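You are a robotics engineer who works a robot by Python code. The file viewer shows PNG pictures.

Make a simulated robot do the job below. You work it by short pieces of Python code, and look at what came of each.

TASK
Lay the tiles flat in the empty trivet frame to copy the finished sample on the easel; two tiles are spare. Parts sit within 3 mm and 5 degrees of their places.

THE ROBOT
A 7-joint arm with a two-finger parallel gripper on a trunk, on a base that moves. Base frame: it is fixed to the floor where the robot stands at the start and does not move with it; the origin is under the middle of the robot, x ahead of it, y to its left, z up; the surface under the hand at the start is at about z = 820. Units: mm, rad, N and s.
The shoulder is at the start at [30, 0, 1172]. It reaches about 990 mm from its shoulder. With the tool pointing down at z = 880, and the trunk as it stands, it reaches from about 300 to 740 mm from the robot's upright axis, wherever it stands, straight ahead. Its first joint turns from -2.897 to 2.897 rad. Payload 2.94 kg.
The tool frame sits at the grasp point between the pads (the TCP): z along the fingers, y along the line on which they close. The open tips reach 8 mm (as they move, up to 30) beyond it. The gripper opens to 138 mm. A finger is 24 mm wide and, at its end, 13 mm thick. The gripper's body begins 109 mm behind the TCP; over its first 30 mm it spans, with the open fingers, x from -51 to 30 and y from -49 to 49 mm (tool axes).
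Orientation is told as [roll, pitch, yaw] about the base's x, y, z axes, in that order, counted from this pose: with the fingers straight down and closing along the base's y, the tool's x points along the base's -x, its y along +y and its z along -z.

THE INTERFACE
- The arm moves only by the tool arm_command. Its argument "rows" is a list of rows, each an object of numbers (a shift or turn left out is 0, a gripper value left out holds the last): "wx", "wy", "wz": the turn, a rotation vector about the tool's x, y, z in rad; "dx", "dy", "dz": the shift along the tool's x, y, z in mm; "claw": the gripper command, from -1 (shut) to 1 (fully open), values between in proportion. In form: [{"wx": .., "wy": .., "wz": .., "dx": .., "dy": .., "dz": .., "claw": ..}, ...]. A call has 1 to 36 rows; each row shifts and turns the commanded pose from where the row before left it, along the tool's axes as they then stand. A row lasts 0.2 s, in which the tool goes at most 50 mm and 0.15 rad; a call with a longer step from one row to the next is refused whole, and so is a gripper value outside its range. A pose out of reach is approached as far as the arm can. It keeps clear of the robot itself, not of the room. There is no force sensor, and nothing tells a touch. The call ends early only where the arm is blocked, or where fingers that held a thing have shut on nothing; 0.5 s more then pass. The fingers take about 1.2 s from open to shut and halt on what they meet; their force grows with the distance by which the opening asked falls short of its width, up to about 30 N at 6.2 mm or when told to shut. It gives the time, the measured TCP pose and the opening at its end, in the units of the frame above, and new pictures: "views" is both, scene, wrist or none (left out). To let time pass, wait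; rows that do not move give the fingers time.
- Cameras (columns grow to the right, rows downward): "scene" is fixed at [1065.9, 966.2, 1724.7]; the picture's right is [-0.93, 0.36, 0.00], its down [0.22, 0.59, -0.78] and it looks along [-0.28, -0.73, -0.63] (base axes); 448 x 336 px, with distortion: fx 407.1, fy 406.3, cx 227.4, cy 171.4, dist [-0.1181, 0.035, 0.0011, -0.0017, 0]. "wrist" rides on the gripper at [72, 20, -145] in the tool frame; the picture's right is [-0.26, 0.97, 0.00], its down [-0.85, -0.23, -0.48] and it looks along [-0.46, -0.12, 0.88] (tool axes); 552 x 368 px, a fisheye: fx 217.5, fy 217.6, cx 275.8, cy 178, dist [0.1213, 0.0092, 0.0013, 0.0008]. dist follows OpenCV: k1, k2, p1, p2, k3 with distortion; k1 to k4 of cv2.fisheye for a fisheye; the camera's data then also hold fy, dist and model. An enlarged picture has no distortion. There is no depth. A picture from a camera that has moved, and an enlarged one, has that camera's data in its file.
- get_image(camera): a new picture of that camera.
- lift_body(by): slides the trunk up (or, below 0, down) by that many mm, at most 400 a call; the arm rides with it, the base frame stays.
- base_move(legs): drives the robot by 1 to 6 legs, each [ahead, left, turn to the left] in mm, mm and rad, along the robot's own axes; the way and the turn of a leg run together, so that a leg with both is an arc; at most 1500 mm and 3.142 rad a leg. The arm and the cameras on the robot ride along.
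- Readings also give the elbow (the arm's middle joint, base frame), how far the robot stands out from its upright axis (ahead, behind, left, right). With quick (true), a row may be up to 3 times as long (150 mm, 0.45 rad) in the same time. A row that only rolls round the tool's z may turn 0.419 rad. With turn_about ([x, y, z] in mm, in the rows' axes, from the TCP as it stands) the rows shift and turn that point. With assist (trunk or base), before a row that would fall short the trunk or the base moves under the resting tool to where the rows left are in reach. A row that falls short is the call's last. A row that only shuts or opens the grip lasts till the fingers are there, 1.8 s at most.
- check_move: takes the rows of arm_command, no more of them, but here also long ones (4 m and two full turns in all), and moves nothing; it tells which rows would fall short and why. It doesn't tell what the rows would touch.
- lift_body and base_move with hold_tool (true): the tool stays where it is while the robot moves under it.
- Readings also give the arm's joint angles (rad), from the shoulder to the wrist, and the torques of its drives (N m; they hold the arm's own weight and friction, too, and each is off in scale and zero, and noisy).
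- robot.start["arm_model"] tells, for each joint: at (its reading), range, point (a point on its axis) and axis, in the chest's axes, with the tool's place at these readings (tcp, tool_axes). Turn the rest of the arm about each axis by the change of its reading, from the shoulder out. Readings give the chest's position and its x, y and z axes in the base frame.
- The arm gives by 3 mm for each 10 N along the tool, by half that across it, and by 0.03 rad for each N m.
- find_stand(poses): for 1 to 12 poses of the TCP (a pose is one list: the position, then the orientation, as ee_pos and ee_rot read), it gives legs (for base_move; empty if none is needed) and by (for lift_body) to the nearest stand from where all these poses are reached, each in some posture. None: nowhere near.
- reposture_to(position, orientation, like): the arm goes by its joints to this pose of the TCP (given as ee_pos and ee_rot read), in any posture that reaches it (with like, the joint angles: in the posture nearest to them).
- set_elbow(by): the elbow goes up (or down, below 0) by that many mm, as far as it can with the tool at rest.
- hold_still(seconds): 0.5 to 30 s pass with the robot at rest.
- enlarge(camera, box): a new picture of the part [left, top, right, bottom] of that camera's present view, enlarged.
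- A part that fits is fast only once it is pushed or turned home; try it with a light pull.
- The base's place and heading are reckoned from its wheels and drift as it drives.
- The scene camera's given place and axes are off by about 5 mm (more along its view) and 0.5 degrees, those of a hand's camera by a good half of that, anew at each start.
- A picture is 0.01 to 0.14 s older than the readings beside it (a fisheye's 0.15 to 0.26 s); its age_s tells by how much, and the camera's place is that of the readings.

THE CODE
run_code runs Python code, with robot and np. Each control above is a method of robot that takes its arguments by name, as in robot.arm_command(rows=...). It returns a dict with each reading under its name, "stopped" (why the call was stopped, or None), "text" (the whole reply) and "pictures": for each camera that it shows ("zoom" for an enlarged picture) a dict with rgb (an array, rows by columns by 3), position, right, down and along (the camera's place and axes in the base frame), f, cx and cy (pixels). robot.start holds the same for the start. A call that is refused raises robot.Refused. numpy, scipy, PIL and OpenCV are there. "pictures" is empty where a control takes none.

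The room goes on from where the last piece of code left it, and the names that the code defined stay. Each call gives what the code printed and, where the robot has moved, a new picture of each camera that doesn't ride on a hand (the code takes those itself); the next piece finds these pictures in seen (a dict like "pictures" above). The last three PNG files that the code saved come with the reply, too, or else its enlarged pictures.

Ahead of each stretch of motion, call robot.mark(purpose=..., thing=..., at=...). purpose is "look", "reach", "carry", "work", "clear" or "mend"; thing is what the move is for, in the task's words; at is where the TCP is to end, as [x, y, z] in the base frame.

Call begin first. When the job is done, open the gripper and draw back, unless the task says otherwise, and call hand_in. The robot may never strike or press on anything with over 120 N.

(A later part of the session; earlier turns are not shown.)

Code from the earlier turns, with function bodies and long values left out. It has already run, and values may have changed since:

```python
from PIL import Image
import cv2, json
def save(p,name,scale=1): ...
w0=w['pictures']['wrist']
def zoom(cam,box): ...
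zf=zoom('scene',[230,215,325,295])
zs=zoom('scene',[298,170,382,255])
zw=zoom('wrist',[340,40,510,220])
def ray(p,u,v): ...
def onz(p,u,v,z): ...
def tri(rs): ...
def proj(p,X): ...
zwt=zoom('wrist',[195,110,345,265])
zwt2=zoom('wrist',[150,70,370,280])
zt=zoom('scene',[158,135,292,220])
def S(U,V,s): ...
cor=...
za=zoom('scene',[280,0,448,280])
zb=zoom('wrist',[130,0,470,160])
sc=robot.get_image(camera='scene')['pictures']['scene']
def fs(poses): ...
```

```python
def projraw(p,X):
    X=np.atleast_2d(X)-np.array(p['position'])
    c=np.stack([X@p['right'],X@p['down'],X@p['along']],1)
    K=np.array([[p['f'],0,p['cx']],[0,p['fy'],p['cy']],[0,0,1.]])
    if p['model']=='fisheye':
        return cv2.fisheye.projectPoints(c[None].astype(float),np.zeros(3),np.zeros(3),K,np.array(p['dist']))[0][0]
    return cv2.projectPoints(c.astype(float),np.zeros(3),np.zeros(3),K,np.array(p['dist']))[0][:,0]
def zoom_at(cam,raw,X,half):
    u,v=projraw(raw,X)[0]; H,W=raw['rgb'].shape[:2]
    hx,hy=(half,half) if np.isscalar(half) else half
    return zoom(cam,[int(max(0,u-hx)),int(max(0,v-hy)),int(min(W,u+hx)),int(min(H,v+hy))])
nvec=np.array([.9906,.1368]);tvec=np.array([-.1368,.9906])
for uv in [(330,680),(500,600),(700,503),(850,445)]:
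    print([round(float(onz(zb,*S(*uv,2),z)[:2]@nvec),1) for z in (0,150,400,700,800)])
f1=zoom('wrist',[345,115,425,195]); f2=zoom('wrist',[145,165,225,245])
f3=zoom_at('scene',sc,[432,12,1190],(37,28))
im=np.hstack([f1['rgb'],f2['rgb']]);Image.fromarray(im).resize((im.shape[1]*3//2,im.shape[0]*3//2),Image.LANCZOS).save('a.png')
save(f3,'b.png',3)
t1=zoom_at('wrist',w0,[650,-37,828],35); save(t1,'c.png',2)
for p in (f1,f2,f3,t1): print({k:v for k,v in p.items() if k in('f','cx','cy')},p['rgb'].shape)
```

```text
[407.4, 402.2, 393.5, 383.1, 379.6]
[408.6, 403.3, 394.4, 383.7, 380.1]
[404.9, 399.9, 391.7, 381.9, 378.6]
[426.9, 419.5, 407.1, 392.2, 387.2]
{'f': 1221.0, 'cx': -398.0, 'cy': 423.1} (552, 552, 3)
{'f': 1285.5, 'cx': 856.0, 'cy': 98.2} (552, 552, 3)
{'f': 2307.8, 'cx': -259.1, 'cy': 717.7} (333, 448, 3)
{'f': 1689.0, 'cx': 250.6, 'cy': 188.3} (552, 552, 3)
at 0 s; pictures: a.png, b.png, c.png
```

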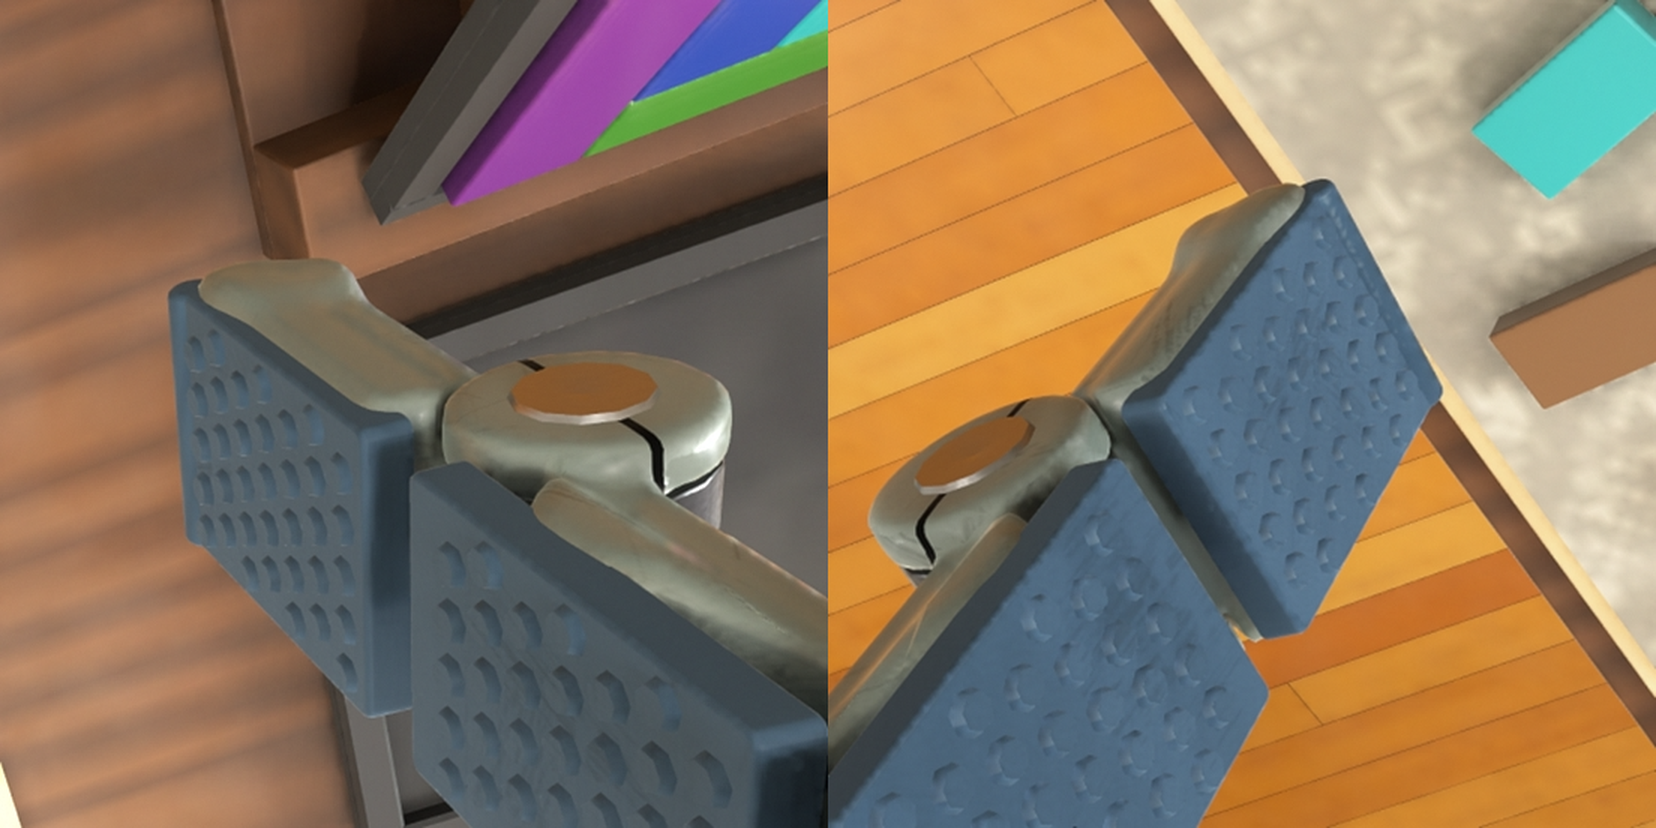

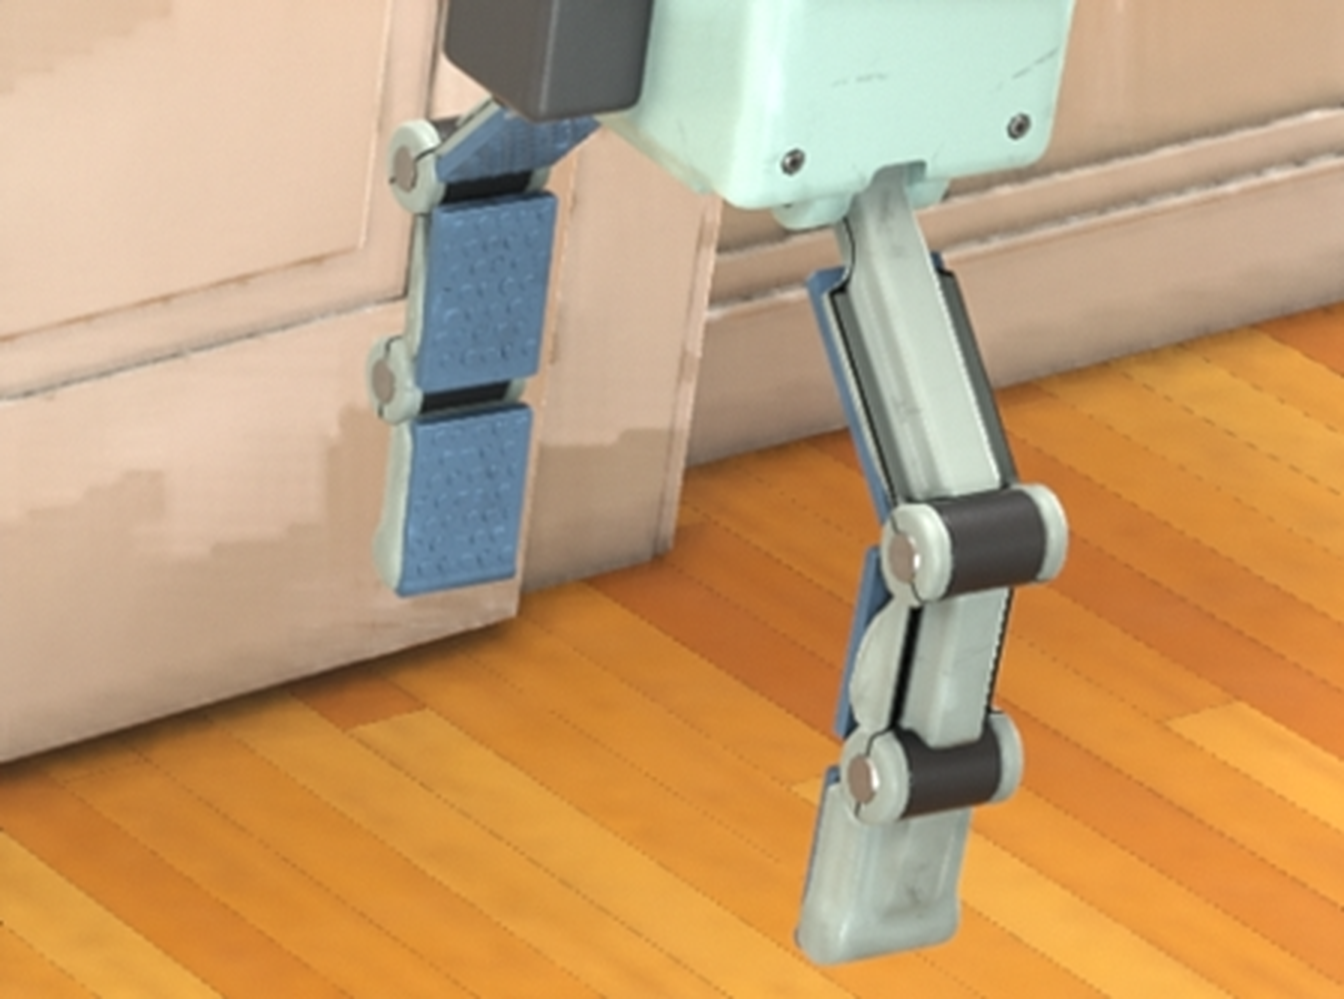

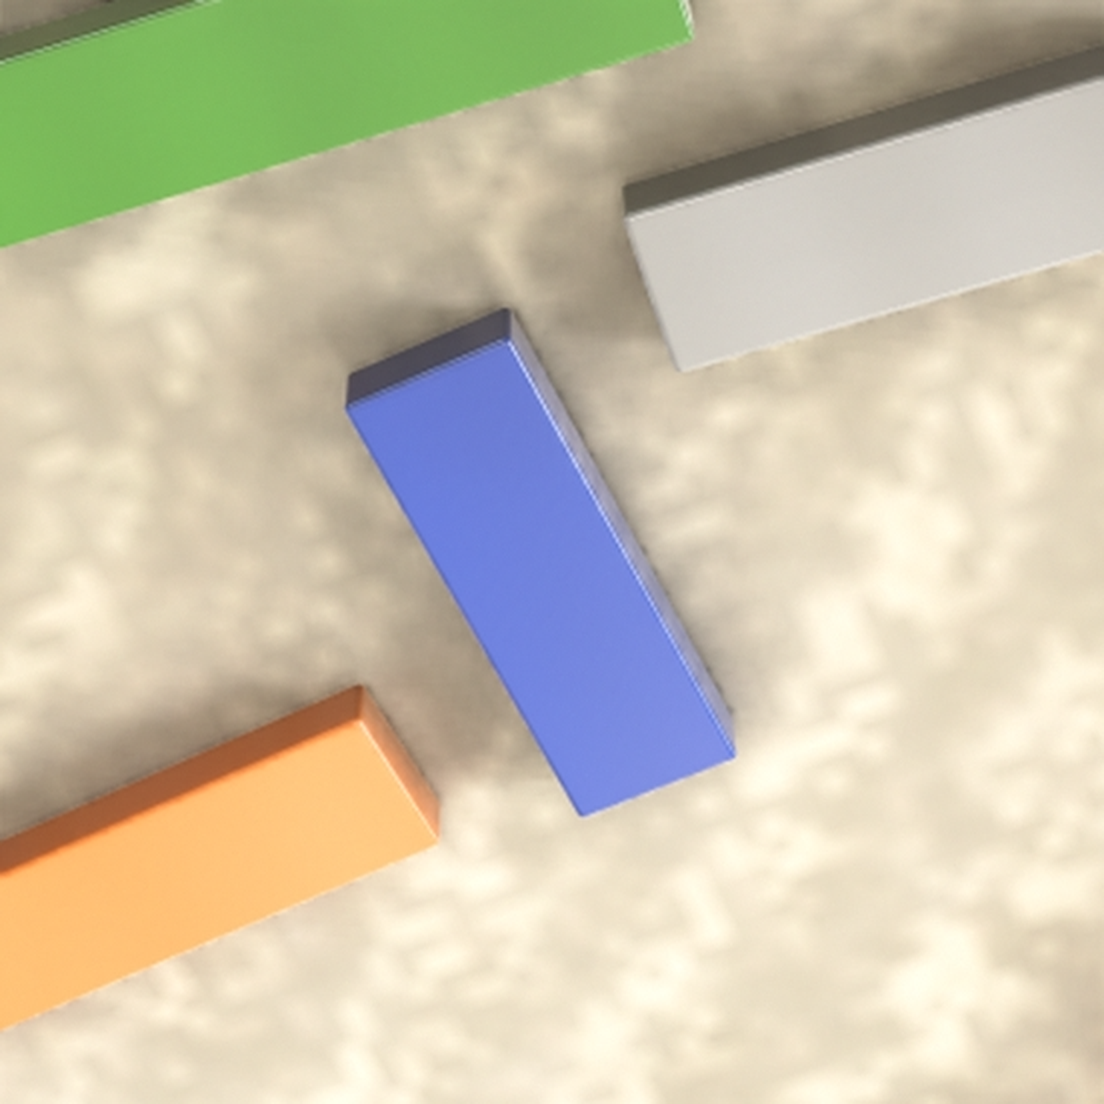

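```python
lib=r'''
import numpy as np, cv2
from scipy.spatial.transform import Rotation as Rot
from scipy.optimize import least_squares
from scipy.ndimage import map_coordinates, gaussian_filter1d
from PIL import Image, ImageDraw
NL=dict(red=1,white=1,yellow=2,teal=2,brown=2,blue=3,pink=3,grey=3,orange=4,green=4,purple=5)
R0=np.diag([-1.,1,-1])
def rv(v):
    v=np.asarray(v,float);t=np.linalg.norm(v)
    if t<1e-12: return np.eye(3)
    k=v/t;K=np.array([[0,-k[2],k[1]],[k[2],0,-k[0]],[-k[1],k[0],0]])
    return np.eye(3)+np.sin(t)*K+(1-np.cos(t))*K@K
def Rz(a): c,s=np.cos(a),np.sin(a); return np.array([[c,-s,0],[s,c,0],[0,0,1.]])
def toolR(rpy): return Rot.from_euler('xyz',rpy).as_matrix()@R0
def camR(p):
    M=np.stack([p['right'],p['down'],p['along']],1);U,_,V=np.linalg.svd(M);return U@V
PAR={};PRI={};VIEWS={};OBS=[]
RHO=0.8
def setp(k,v,sig=None,mean=None):
    PAR[k]=np.array(v,float).ravel()
    if sig is not None: PRI[k]=(PAR[k].copy() if mean is None else np.array(mean,float),np.broadcast_to(np.array(sig,float),PAR[k].shape).copy())
def addview(name,cam,pics,epoch=1,tcp=None,rot=None):
    p=pics[0]
    VIEWS[name]=dict(cam=cam,pics=list(pics),o=np.array(p['position'],float),R=camR(p),epoch=epoch,tcp=None if tcp is None else np.array(tcp,float),rot=rot)
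    if cam=='wrist': setp('v_'+name,np.zeros(6),[.4]*3+[.0012]*3)
def campose(name,P=None):
    P=P or PAR;v=VIEWS[name];o,R=v['o'],v['R']
    d=P[v['cam']];o=o+R@d[:3];R=R@rv(d[3:])
    if v['cam']=='wrist':
        n=P['v_'+name];Q=rv(n[3:]);o=v['tcp']+n[:3]+Q@(o-v['tcp']);R=Q@R
        k='ep%d'%v['epoch']
        if k in P:
            e=P[k];Q=Rz(e[2]);o=Q@o+np.array([e[0],e[1],0]);R=Q@R
    return o,R
def camkeys(name):
    v=VIEWS[name]
    return [v['cam']]+([k for k in('v_'+name,'ep%d'%v['epoch']) if k in PAR] if v['cam']=='wrist' else [])
def objkeys(ob):
    if ob.startswith('frame'): return [ob,'fdim','fz']
    kind=ob.split('@')[1]
    return [ob,'tdim']+(['zmat'] if kind[0]=='m' else ['fz'] if kind[0]=='f' else [])
def box(ob,P=None):
    """centre, R, half sizes"""
    P=P or PAR;col,kind=ob.split('@');pitch,g,h=P['tdim'];q=P[ob]
    hs=np.array([NL[col]*pitch-g,pitch-g,h])/2
    if kind[0]=='m': return np.array([q[0],q[1],P['zmat'][0]+h/2]),Rz(q[2]),hs
    if kind[0]=='f': return np.array([q[0],q[1],P['fz'][1]+h/2]),Rz(q[2]),hs
    return q[:3].copy(),Rz(q[3])@rv([q[4],q[5],0]),hs
E3=np.eye(3)
BE=[(a,b,c,sb,sc) for a,b,c in((0,1,2),(1,0,2),(2,0,1)) for sb in(-1,1) for sc in(-1,1)]
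def edges(ob,P=None):
    """arrays A,B,n1,n2,rho"""
    P=P or PAR;out=[]
    if ob.startswith('frame'):
        q=P[ob];R=Rz(q[2]);c=np.array([q[0],q[1],0]);ho,hi=P['fdim']/2;zr,zf,zt=P['fz']
        for a,b in((0,1),(1,0)):
            for s in(-1,1):
                for hh,z,n1,n2,r in((ho,zr,s*E3[b],E3[2],.5),(hi,zr,-s*E3[b],E3[2],.5),(hi,zf,-s*E3[b],-s*E3[b],0),(ho,zt,s*E3[b],-E3[2],.5)):
                    m=s*hh*E3[b]+z*E3[2]
                    out.append((c+R@(m-hh*E3[a]),c+R@(m+hh*E3[a]),R@n1,R@n2,r))
    else:
        c,R,hs=box(ob,P)
        for a,b,cc,sb,sc in BE:
            m=sb*hs[b]*E3[b]+sc*hs[cc]*E3[cc]
            out.append((c+R@(m-hs[a]*E3[a]),c+R@(m+hs[a]*E3[a]),sb*R[:,b],sc*R[:,cc],RHO))
    return [np.array(x) for x in zip(*out)]
def appedges(ob,o,P=None):
    """edges as they appear from o (rounding allowed for); vis 0/1(silhouette)/2(interior)"""
    A,B,n1,n2,r=edges(ob,P);u=B-A;u/=np.linalg.norm(u,axis=1)[:,None]
    d=o-A;d-=u*(d*u).sum(1)[:,None];d/=np.linalg.norm(d,axis=1)[:,None]
    vis=((d*n1).sum(1)>0).astype(int)+((d*n2).sum(1)>0)
    m=np.cross(u,d);m*=np.sign((m*(n1+n2)).sum(1))[:,None]
    off=-(n1+n2)*r[:,None]+r[:,None]*np.where((vis==1)[:,None],m,(n1+n2)/2**.5)
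    return A+off,B+off,vis
def pix(p,o,R,X):
    c=(np.atleast_2d(X)-o)@R
    return np.stack([c[:,0]/c[:,2]*p['f']+p['cx'],c[:,1]/c[:,2]*p['f']+p['cy']],1)
def hit(o,X,bx,grow=0):
    c,R,hs=bx;hs=hs+grow;a=(o-c)@R;d=(X-o)@R
    with np.errstate(divide='ignore',invalid='ignore'):
        t1=(-hs-a)/d;t2=(hs-a)/d
    lo=np.minimum(t1,t2).max();hi=np.maximum(t1,t2).min()
    return lo<hi and lo<1-1e-3 and hi>0
def rims(ob='frame'):
    q=PAR[ob];R=Rz(q[2]);ho,hi=PAR['fdim']/2;zr,zf,zt=PAR['fz'];out=[]
    for a,b in((0,1),(1,0)):
        for s in(-1,1):
            hs=np.zeros(3);hs[a]=ho;hs[b]=(ho-hi)/2;hs[2]=(zr-zt)/2
            out.append((np.array([q[0],q[1],(zr+zt)/2])+R@(s*(ho+hi)/2*E3[b]),R,hs))
    return out
def measure(name,ob,rng=1.2,occ=(),only=None,step=5.,mingrad=2.0,skip=()):
    v=VIEWS[name];o,R=campose(name);A,B,vis=appedges(ob,o);res=[]
    OBS[:]=[x for x in OBS if not(x['view']==name and x['ob']==ob)]
    for i in range(len(A)):
        if vis[i]==0 or (only is not None and i not in only) or i in skip: continue
        L=np.linalg.norm(B[i]-A[i]);u=(B[i]-A[i])/L;tr=2.5 if L>15 else 2
        n=max(1,int((L-2*tr)/(step if L<70 else step*1.6)));seg=(L-2*tr)/n
        for j in range(n):
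            X=A[i]+u*(tr+seg*(j+.5));X0,X1=X-u*seg/2,X+u*seg/2
            if any(hit(o,Y,b,.7) for b in occ for Y in(X0,X,X1)): continue
            if ((X-o)@R)[2]<20: continue
            best=None
            for k,p in enumerate(v['pics']):
                q=pix(p,o,R,[X0,X1]);H,W=p['rgb'].shape[:2]
                if q.min()>14 and q[:,0].max()<W-15 and q[:,1].max()<H-15 and(best is None or p['f']>best[1]['f']): best=(k,p,q)
            if best is None: continue
            k,p,q=best;t=q[1]-q[0];lt=np.linalg.norm(t)
            if lt<3: continue
            t/=lt;nn=np.array([-t[1],t[0]]);mid=q.mean(0)
            w3=np.cross(u,X-o);w3/=np.linalg.norm(w3);qq=pix(p,o,R,[X,X+w3]);ppm=abs((qq[1]-qq[0])@nn)
            # room to neighbouring parallel edges
            near=99
            for i2 in range(len(A)):
                if i2!=i and vis[i2] and abs((B[i2]-A[i2])@u)>.9*np.linalg.norm(B[i2]-A[i2]):
                    near=min(near,abs((A[i2]-X)@w3))
            if near*ppm<4: continue
            r=max(2,min(rng,near*.55)*ppm)
            s=np.arange(-r-3,r+3.01,.25);al=np.linspace(-lt/2,lt/2,int(min(40,lt))+1)
            G=mid+al[:,None,None]*t+s[None,:,None]*nn
            if '_f' not in p: p['_f']=[np.ascontiguousarray(p['rgb'][...,c]).astype(np.float32) for c in range(3)]
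            prof=np.stack([map_coordinates(p['_f'][c],[G[...,1],G[...,0]],order=1,mode='nearest').mean(0) for c in range(3)],1)
            g=np.linalg.norm(gaussian_filter1d(prof,3,axis=0,order=1),axis=1)*4
            pk=[m for m in range(1,len(s)-1) if g[m]>=g[m-1] and g[m]>g[m+1] and abs(s[m])<=r]
            if not pk: continue
            m=max(pk,key=lambda m:g[m]*(1-.4*(s[m]/r)**2))
            if g[m]<mingrad: continue
            sp=s[m]+.25*.5*(g[m-1]-g[m+1])/(g[m-1]-2*g[m]+g[m+1]);uv=mid+sp*nn
            d=np.array([(uv[0]-p['cx'])/p['f'],(uv[1]-p['cy'])/p['f'],1]);d/=np.linalg.norm(d)
            sig=np.hypot(.5/ppm,.12 if vis[i]==1 else .35)*(1 if g[m]>6 else 1.6)
            res.append((i,d,sig,k,uv))
    if res:
        I,D,Sg,Kk,UV=map(np.array,zip(*res));OBS.append(dict(view=name,ob=ob,I=I,D=D,S=Sg,K=Kk,UV=UV))
    return len(res)
def manual(name,ob,k,items,s,sig=.6):
    """items: (edge index,(U,V)) in a picture scaled by s"""
    p=VIEWS[name]['pics'][k];res=[]
    OBS[:]=[x for x in OBS if not(x['view']==name and x['ob']==ob)]
    for i,(U,V) in items:
        uv=np.array([(U+.5)/s-.5,(V+.5)/s-.5]);d=np.array([(uv[0]-p['cx'])/p['f'],(uv[1]-p['cy'])/p['f'],1]);res.append((i,d/np.linalg.norm(d),sig,k,uv))
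    I,D,Sg,Kk,UV=map(np.array,zip(*res));OBS.append(dict(view=name,ob=ob,I=I,D=D,S=Sg,K=Kk,UV=UV))
def resid(x,P=None):
    if 'fn' in x: return x['fn'](P or PAR)*x['S']
    o,R=campose(x['view'],P);A,B,_=appedges(x['ob'],o,P);A,B=A[x['I']],B[x['I']]
    n=np.cross(x['D']@R.T,B-A);n/=np.linalg.norm(n,axis=1)[:,None]
    return ((A-o)*n).sum(1)
def okeys(x): return x['keys'] if 'fn' in x else camkeys(x['view'])+objkeys(x['ob'])
SD={}
def solve(free=None,obs=None,iters=6,verbose=True):
    obs=OBS if obs is None else obs
    used=set(k for x in obs for k in okeys(x))
    free=[k for k in (PAR if free is None else free) if k in used]
    obs=[x for x in obs if set(okeys(x))&set(free)]
    idx={};n=0
    for k in free: idx[k]=n;n+=len(PAR[k])
    for it in range(iters):
        H=np.eye(n)*1e-6;b=np.zeros(n);allr=[]
        for x in obs:
            r=resid(x);ks=[k for k in okeys(x) if k in idx];cols=[];J=[]
            for k in ks:
                for j in range(len(PAR[k])):
                    PAR[k][j]+=1e-6;J.append((resid(x)-r)/1e-6);PAR[k][j]-=1e-6;cols.append(idx[k]+j)
            J=np.array(J).T;z=r/x['S'];w=1/x['S']**2/(1+(z/(2. if it>1 else 6.))**2)
            H[np.ix_(cols,cols)]+=J.T@(J*w[:,None]);b[cols]+=J.T@(w*r);allr.append(r)
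        for k in free:
            if k in PRI:
                m,s=PRI[k];sl=np.arange(idx[k],idx[k]+len(m));H[sl,sl]+=1/s**2;b[sl]+=(PAR[k]-m)/s**2
        d=-np.linalg.solve(H,b)
        for k in free: PAR[k]+=d[idx[k]:idx[k]+len(PAR[k])]
    C=np.sqrt(np.diag(np.linalg.inv(H)))
    for k in free: SD[k]=C[idx[k]:idx[k]+len(PAR[k])]
    r=np.concatenate(allr)
    if verbose: print('n',len(r),'median |r| %.3f'%np.median(abs(r)),'p90 %.3f'%np.percentile(abs(r),90))
def show(*ks):
    for k in ks: print(k,np.array2string(PAR[k],precision=4,suppress_small=True),'+-',np.array2string(SD.get(k,np.zeros(1)),precision=4,suppress_small=True))
def overlay(name,k,obs,s=2,pts=True):
    p=VIEWS[name]['pics'][k];o,R=campose(name)
    im=Image.fromarray(p['rgb']);im=im.resize((int(im.width*s),int(im.height*s)),Image.LANCZOS);dr=ImageDraw.Draw(im)
    for ob in obs:
        A,B,vis=appedges(ob,o)
        for a,b,vv in zip(A,B,vis):
            if vv and ((a-o)@R)[2]>5 and ((b-o)@R)[2]>5:
                q=(pix(p,o,R,[a,b])+.5)*s-.5;dr.line([tuple(q[0]),tuple(q[1])],fill=(0,255,255) if ob.startswith('frame') else (0,0,0),width=1)
        for x in OBS:
            if pts and x['view']==name and x['ob']==ob:
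                for uv in x['UV'][x['K']==k]:
                    u,v=(uv+.5)*s-.5;dr.ellipse([u-1.5,v-1.5,u+1.5,v+1.5],fill=(255,0,255))
    return im
def sheet(ims,cols,name):
    w=max(i.width for i in ims);h=max(i.height for i in ims);rows=-(-len(ims)//cols)
    S_=Image.new('RGB',(w*cols,h*rows))
    for n,i in enumerate(ims): S_.paste(i,((n%cols)*w,(n//cols)*h))
    S_.save(name)
'''
open('lib.py','w').write(lib); exec(lib)
np.set_printoptions(suppress=True,precision=3,linewidth=160)
setp('scene',np.zeros(6),[5,5,10,.009,.009,.009]); setp('wrist',np.zeros(6),[3,3,5,.005,.005,.005])
setp('tdim',[30,1,10],[.5,1,3]); setp('zmat',[820],[20]); setp('fdim',[172,152],[10,10]); setp('fz',[828,822,816],[20,20,20])
cor['white']=([(289,849),(343,819),(385,859),(333,892)],[(381,279),(427,313),(362,345),(317,310)])
cor['brown']=([(124,623),(254,566),(290,621),(163,679)],[(676,183),(757,258),(692,279),(612,204)])
cor['grey']=([(648,411),(892,340),(910,411),(673,478)],[(995,505),(1116,660),(1040,682),(921,523)])
init={}
for k,(a,b) in cor.items():
    P=np.array([onz(zwt,*S(*aa,2),830) for aa in a]); c=P.mean(0)
    e1=(P[1]-P[0]+P[2]-P[3])/2; e2=(P[3]-P[0]+P[2]-P[1])/2
    e=e1 if (np.linalg.norm(e1)>np.linalg.norm(e2) and NL[k]>1) else e2
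    setp(k+'@m',[c[0],c[1],np.arctan2(e[1],e[0])]); init[k]=P
setp('frame',[675,319,.137])
spics=[zt,zf]+[zoom_at('scene',sc,[*PAR[k+'@m'][:2],826],(34,25)) for k in cor]
for dx,dy in((-45,-45),(-45,45),(45,-45),(45,45)): spics.append(zoom_at('scene',sc,[675+dx,319+dy,826],(34,25)))
wpics=[zwt,zw]+[zoom_at('wrist',w0,[*PAR[k+'@m'][:2],826],42) for k in cor]+[zoom_at('wrist',w0,X,35) for X in([590,370,826],[760,250,826],[680,400,826])]
addview('s0','scene',spics); addview('w0','wrist',wpics,epoch=0,tcp=robot.start['ee_pos'],rot=robot.start['ee_rot'])
for k,(a,b) in cor.items():
    A,B,n1,n2,r=edges(k+'@m'); ia=[];ib=[]
    for X,aa,bb in zip(init[k],a,b):
        top=[i for i in range(8) if n2[i][2]>.5]
        d=[min(np.linalg.norm((A[i]-X)[:2]),np.linalg.norm((B[i]-X)[:2])) for i in top]
        for j in np.argsort(d)[:2]: ia.append((top[j],aa)); ib.append((top[j],bb))
    manual('w0',k+'@m',0,ia,2); manual('s0',k+'@m',0,ib,3)
# frame edges: 0-3 t-min, 4-7 t-max, 8-11 n-min, 12-15 n-max ; order outer top, inner top, inner floor, outer bottom
manual('s0','frame',1,[(0,(93,234)),(12,(93,234)),(0,(495,74)),(8,(495,74)),(4,(778,400)),(8,(778,400)),(4,(349,598)),(12,(349,598)),(1,(133,246)),(13,(133,246)),(1,(489,103)),(9,(489,103)),(5,(736,390)),(9,(736,390)),(5,(360,561)),(13,(360,561)),(7,(350,616)),(7,(774,420)),(2,(486,116)),(10,(486,116))],2)
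manual('w0','frame',1,[(4,(463,622)),(8,(463,622)),(0,(189,944)),(12,(189,944))],2,1.)
solve(iters=10); show('scene','wrist','tdim','zmat','fdim','fz','frame')
for rep in range(2):
    for k in cor:
        for v in('s0','w0'): measure(v,k+'@m',rng=1.5 if rep==0 else 1.)
    measure('s0','frame',rng=1.5 if rep==0 else 1.)
    solve(); show('scene','wrist','tdim','zmat','fdim','fz','frame')
sheet([overlay('s0',k,['frame'],1.7) for k in range(13,17)],2,'a.png')
sheet([overlay('s0',2+i,[k+'@m' for k in cor],1.5) for i in (0,1,2,4)],2,'b.png')
sheet([overlay('w0',2+i,[k+'@m' for k in cor],1.3) for i in (0,1,2,4)],2,'c.png')
```

```text
n 200 median |r| 0.237 p90 0.674
scene [-2.8699 -0.7569  2.1019  0.0085  0.0023 -0.0063] +- [4.138  3.7861 8.1172 0.0017 0.003  0.0025]
wrist [ 0.4194 -1.3727  1.235   0.0006  0.001  -0.0027] +- [2.9035 2.8049 3.9749 0.0026 0.0032 0.0033]
tdim [29.8693  1.139  10.2658] +- [0.2184 0.204  2.9683]
zmat [831.8142] +- [5.1537]
fdim [170.9533 149.5668] +- [1.227 1.123]
fz [838.0048 830.9058 827.5004] +- [4.3572 4.475  4.5366]
frame [670.1768 313.4528   0.1195] +- [3.1058 3.4756 0.0041]
n 1188 median |r| 0.106 p90 0.479
scene [ 0.0416 -6.9917 20.6214  0.006   0.0021 -0.007 ] +- [3.9891 3.434  7.8946 0.0005 0.0027 0.0022]
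wrist [ 3.0074 -0.7899  5.9041 -0.0004  0.0017 -0.0012] +- [2.8873 2.7643 3.8146 0.0014 0.0021 0.0031]
tdim [29.3218  0.5847 11.2126] +- [0.1933 0.0481 0.0872]
zmat [836.2596] +- [4.1353]
fdim [168.9449 148.6179] +- [1.1142 0.9864]
fz [844.7673 836.06   833.2961] +- [4.1431 4.1794 4.1888]
frame [668.6585 310.1705   0.1221] +- [2.989  3.2077 0.0035]
n 1163 median |r| 0.080 p90 0.339
scene [-1.349  -5.3715  9.2701  0.0056  0.0012 -0.0072] +- [3.9981 3.4345 7.9298 0.0005 0.0027 0.0022]
wrist [ 1.9015 -1.2345  4.6041 -0.0008  0.0012 -0.0017] +- [2.8884 2.7658 3.815  0.0014 0.0021 0.0031]
tdim [29.6346  0.6015 11.3335] +- [0.1943 0.0473 0.0871]
zmat [832.4508] +- [4.1424]
fdim [170.4348 151.2254] +- [1.1174 0.9958]
fz [841.1408 830.9979 828.6094] +- [4.1497 4.1907 4.1989]
frame [670.0802 311.5921   0.1229] +- [2.9907 3.2087 0.0035]
at 0 s; pictures: a.png, b.png, c.png
```

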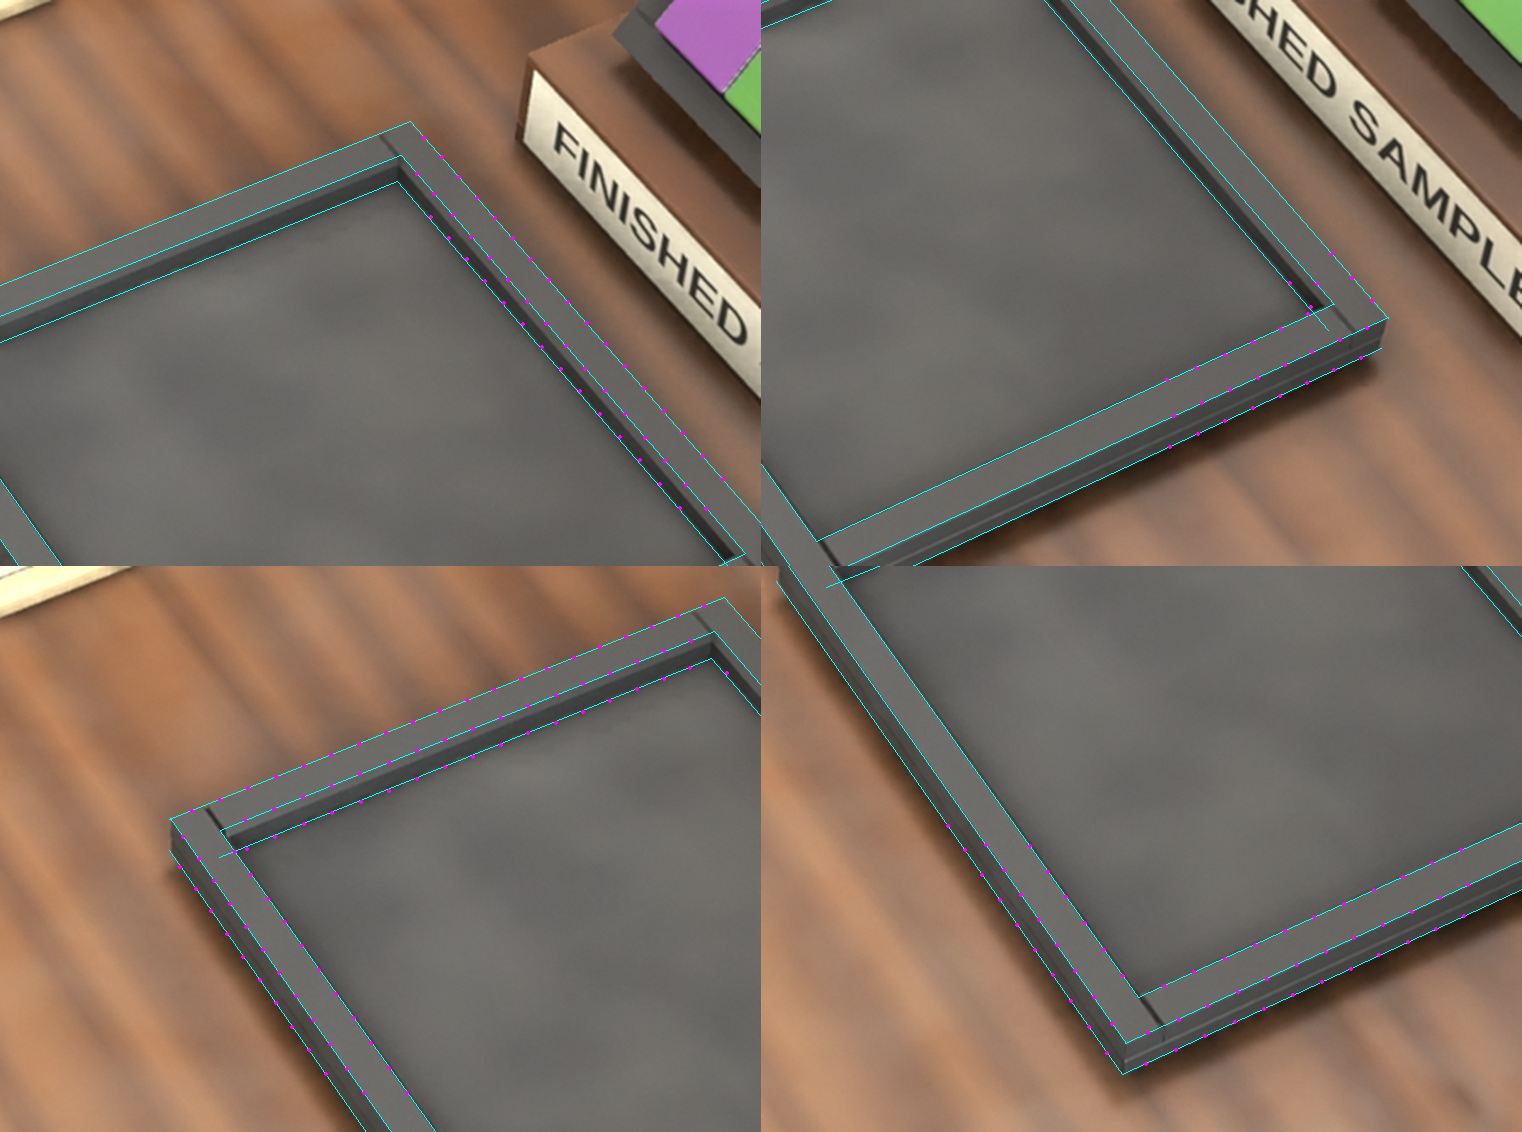

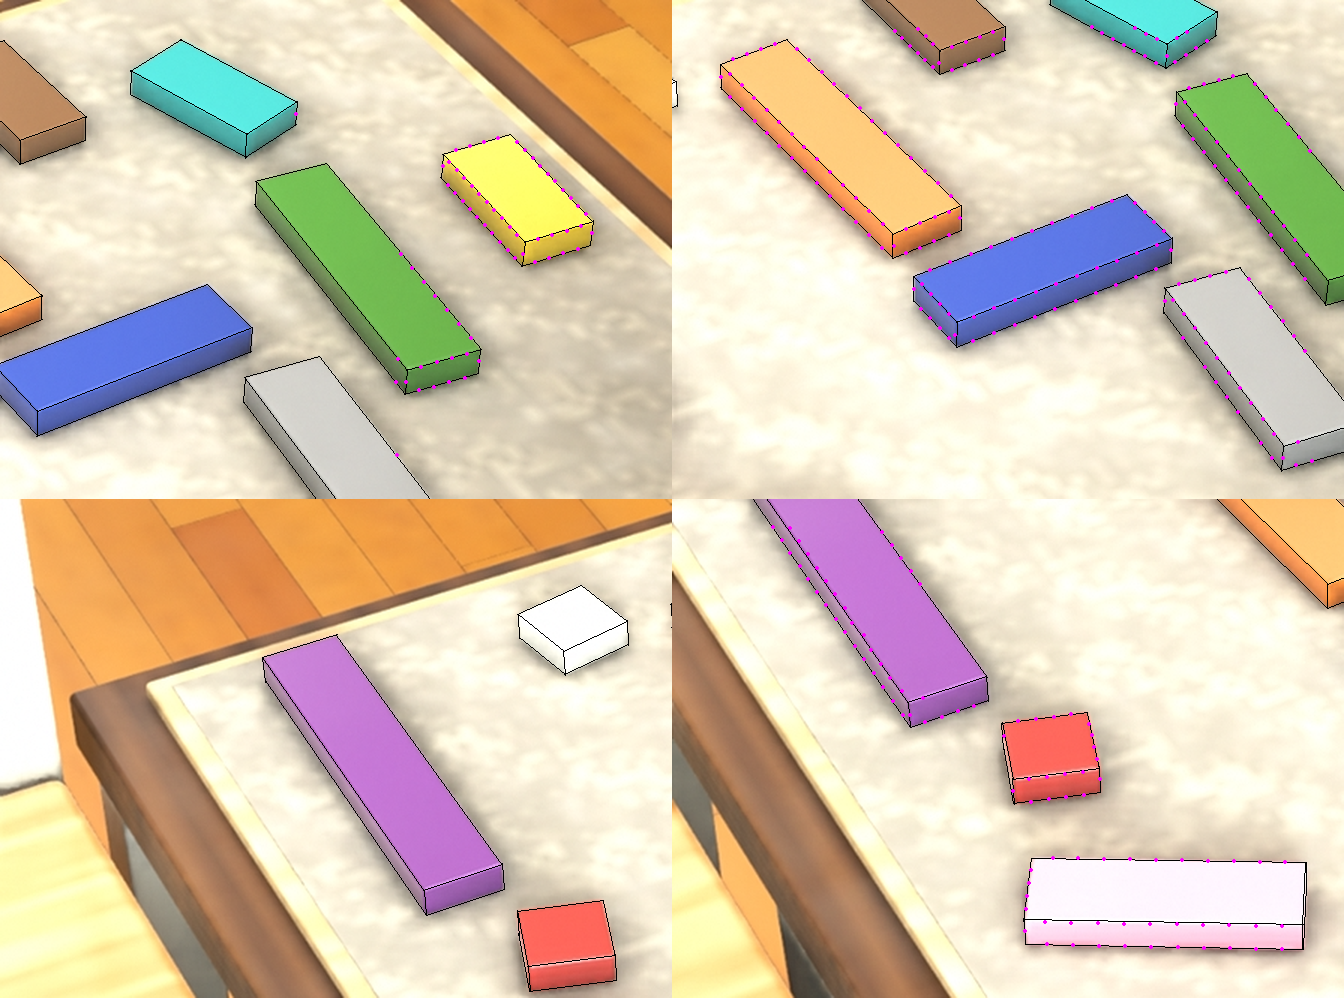

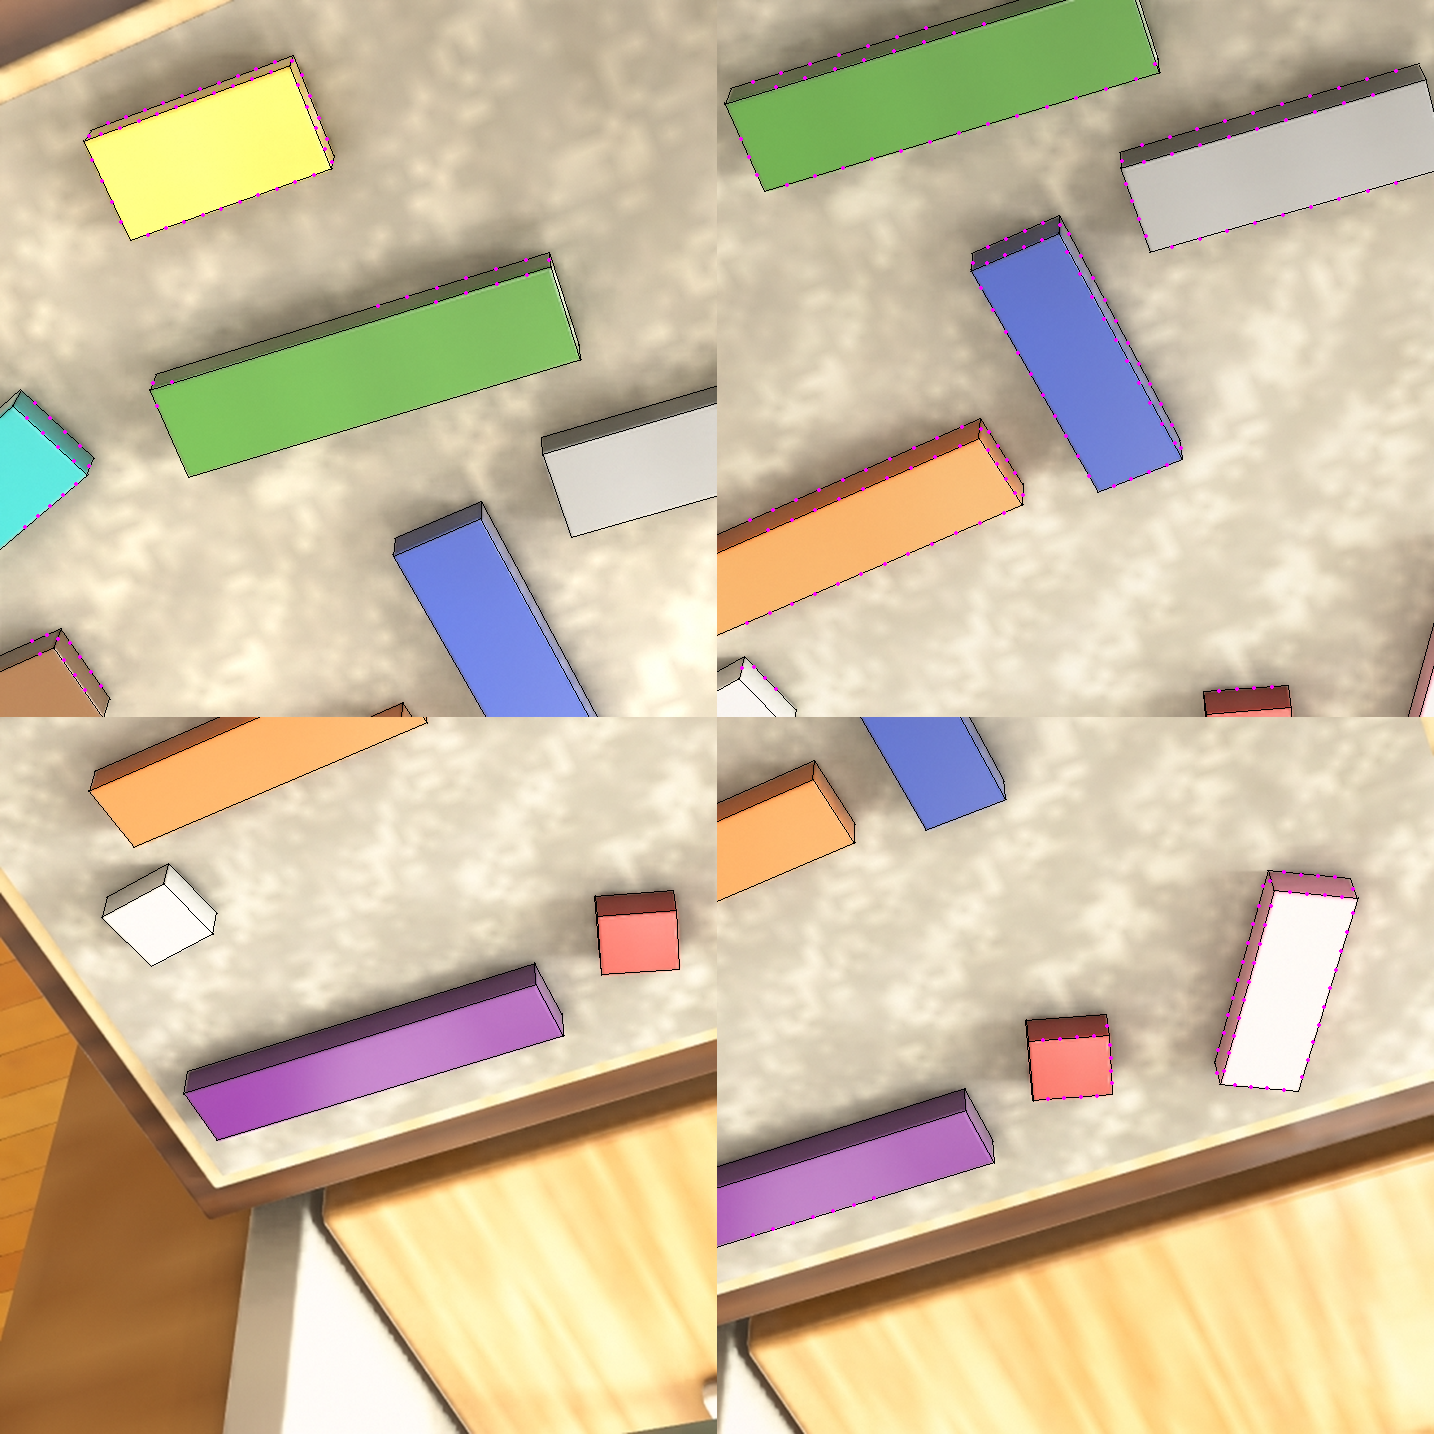

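```python
def crop(p,box,s,gain=1.,gamma=1.):
    a=np.clip((p['rgb']/255.)**gamma*255*gain,0,255).astype(np.uint8)
    im=Image.fromarray(a).crop(box); return im.resize((int(im.width*s),int(im.height*s)),Image.BICUBIC)
def big(p,s=1.4,gain=1.): return crop(p,(0,0,p['rgb'].shape[1],p['rgb'].shape[0]),s,gain)
e1=zoom_at('wrist',w0,[440,235,990],30); e2=zoom_at('wrist',w0,[425,385,990],30)
sheet([big(wpics[13],gain=1.5),big(wpics[14],gain=1.5),big(e1),big(e2)],2,'a.png')
sheet([crop(spics[13],(180,60,290,140),7,1.8),crop(spics[14],(280,150,390,230),7,1.8),crop(spics[15],(85,120,195,200),7,1.8),crop(spics[16],(160,230,270,310),7,1.8)],2,'b.png')
e3=zoom_at('scene',sc,[520,390,880],(34,25)); e4=zoom_at('scene',sc,[430,380,985],(34,25));e5=zoom_at('scene',sc,[485,315,935],(34,25));e6=zoom_at('scene',sc,[540,250,880],(34,25))
sheet([big(e3,1.8),big(e4,1.8),big(e5,1.8),big(e6,1.8)],2,'c.png')
```

```text
at 0 s; pictures: a.png, b.png, c.png
```

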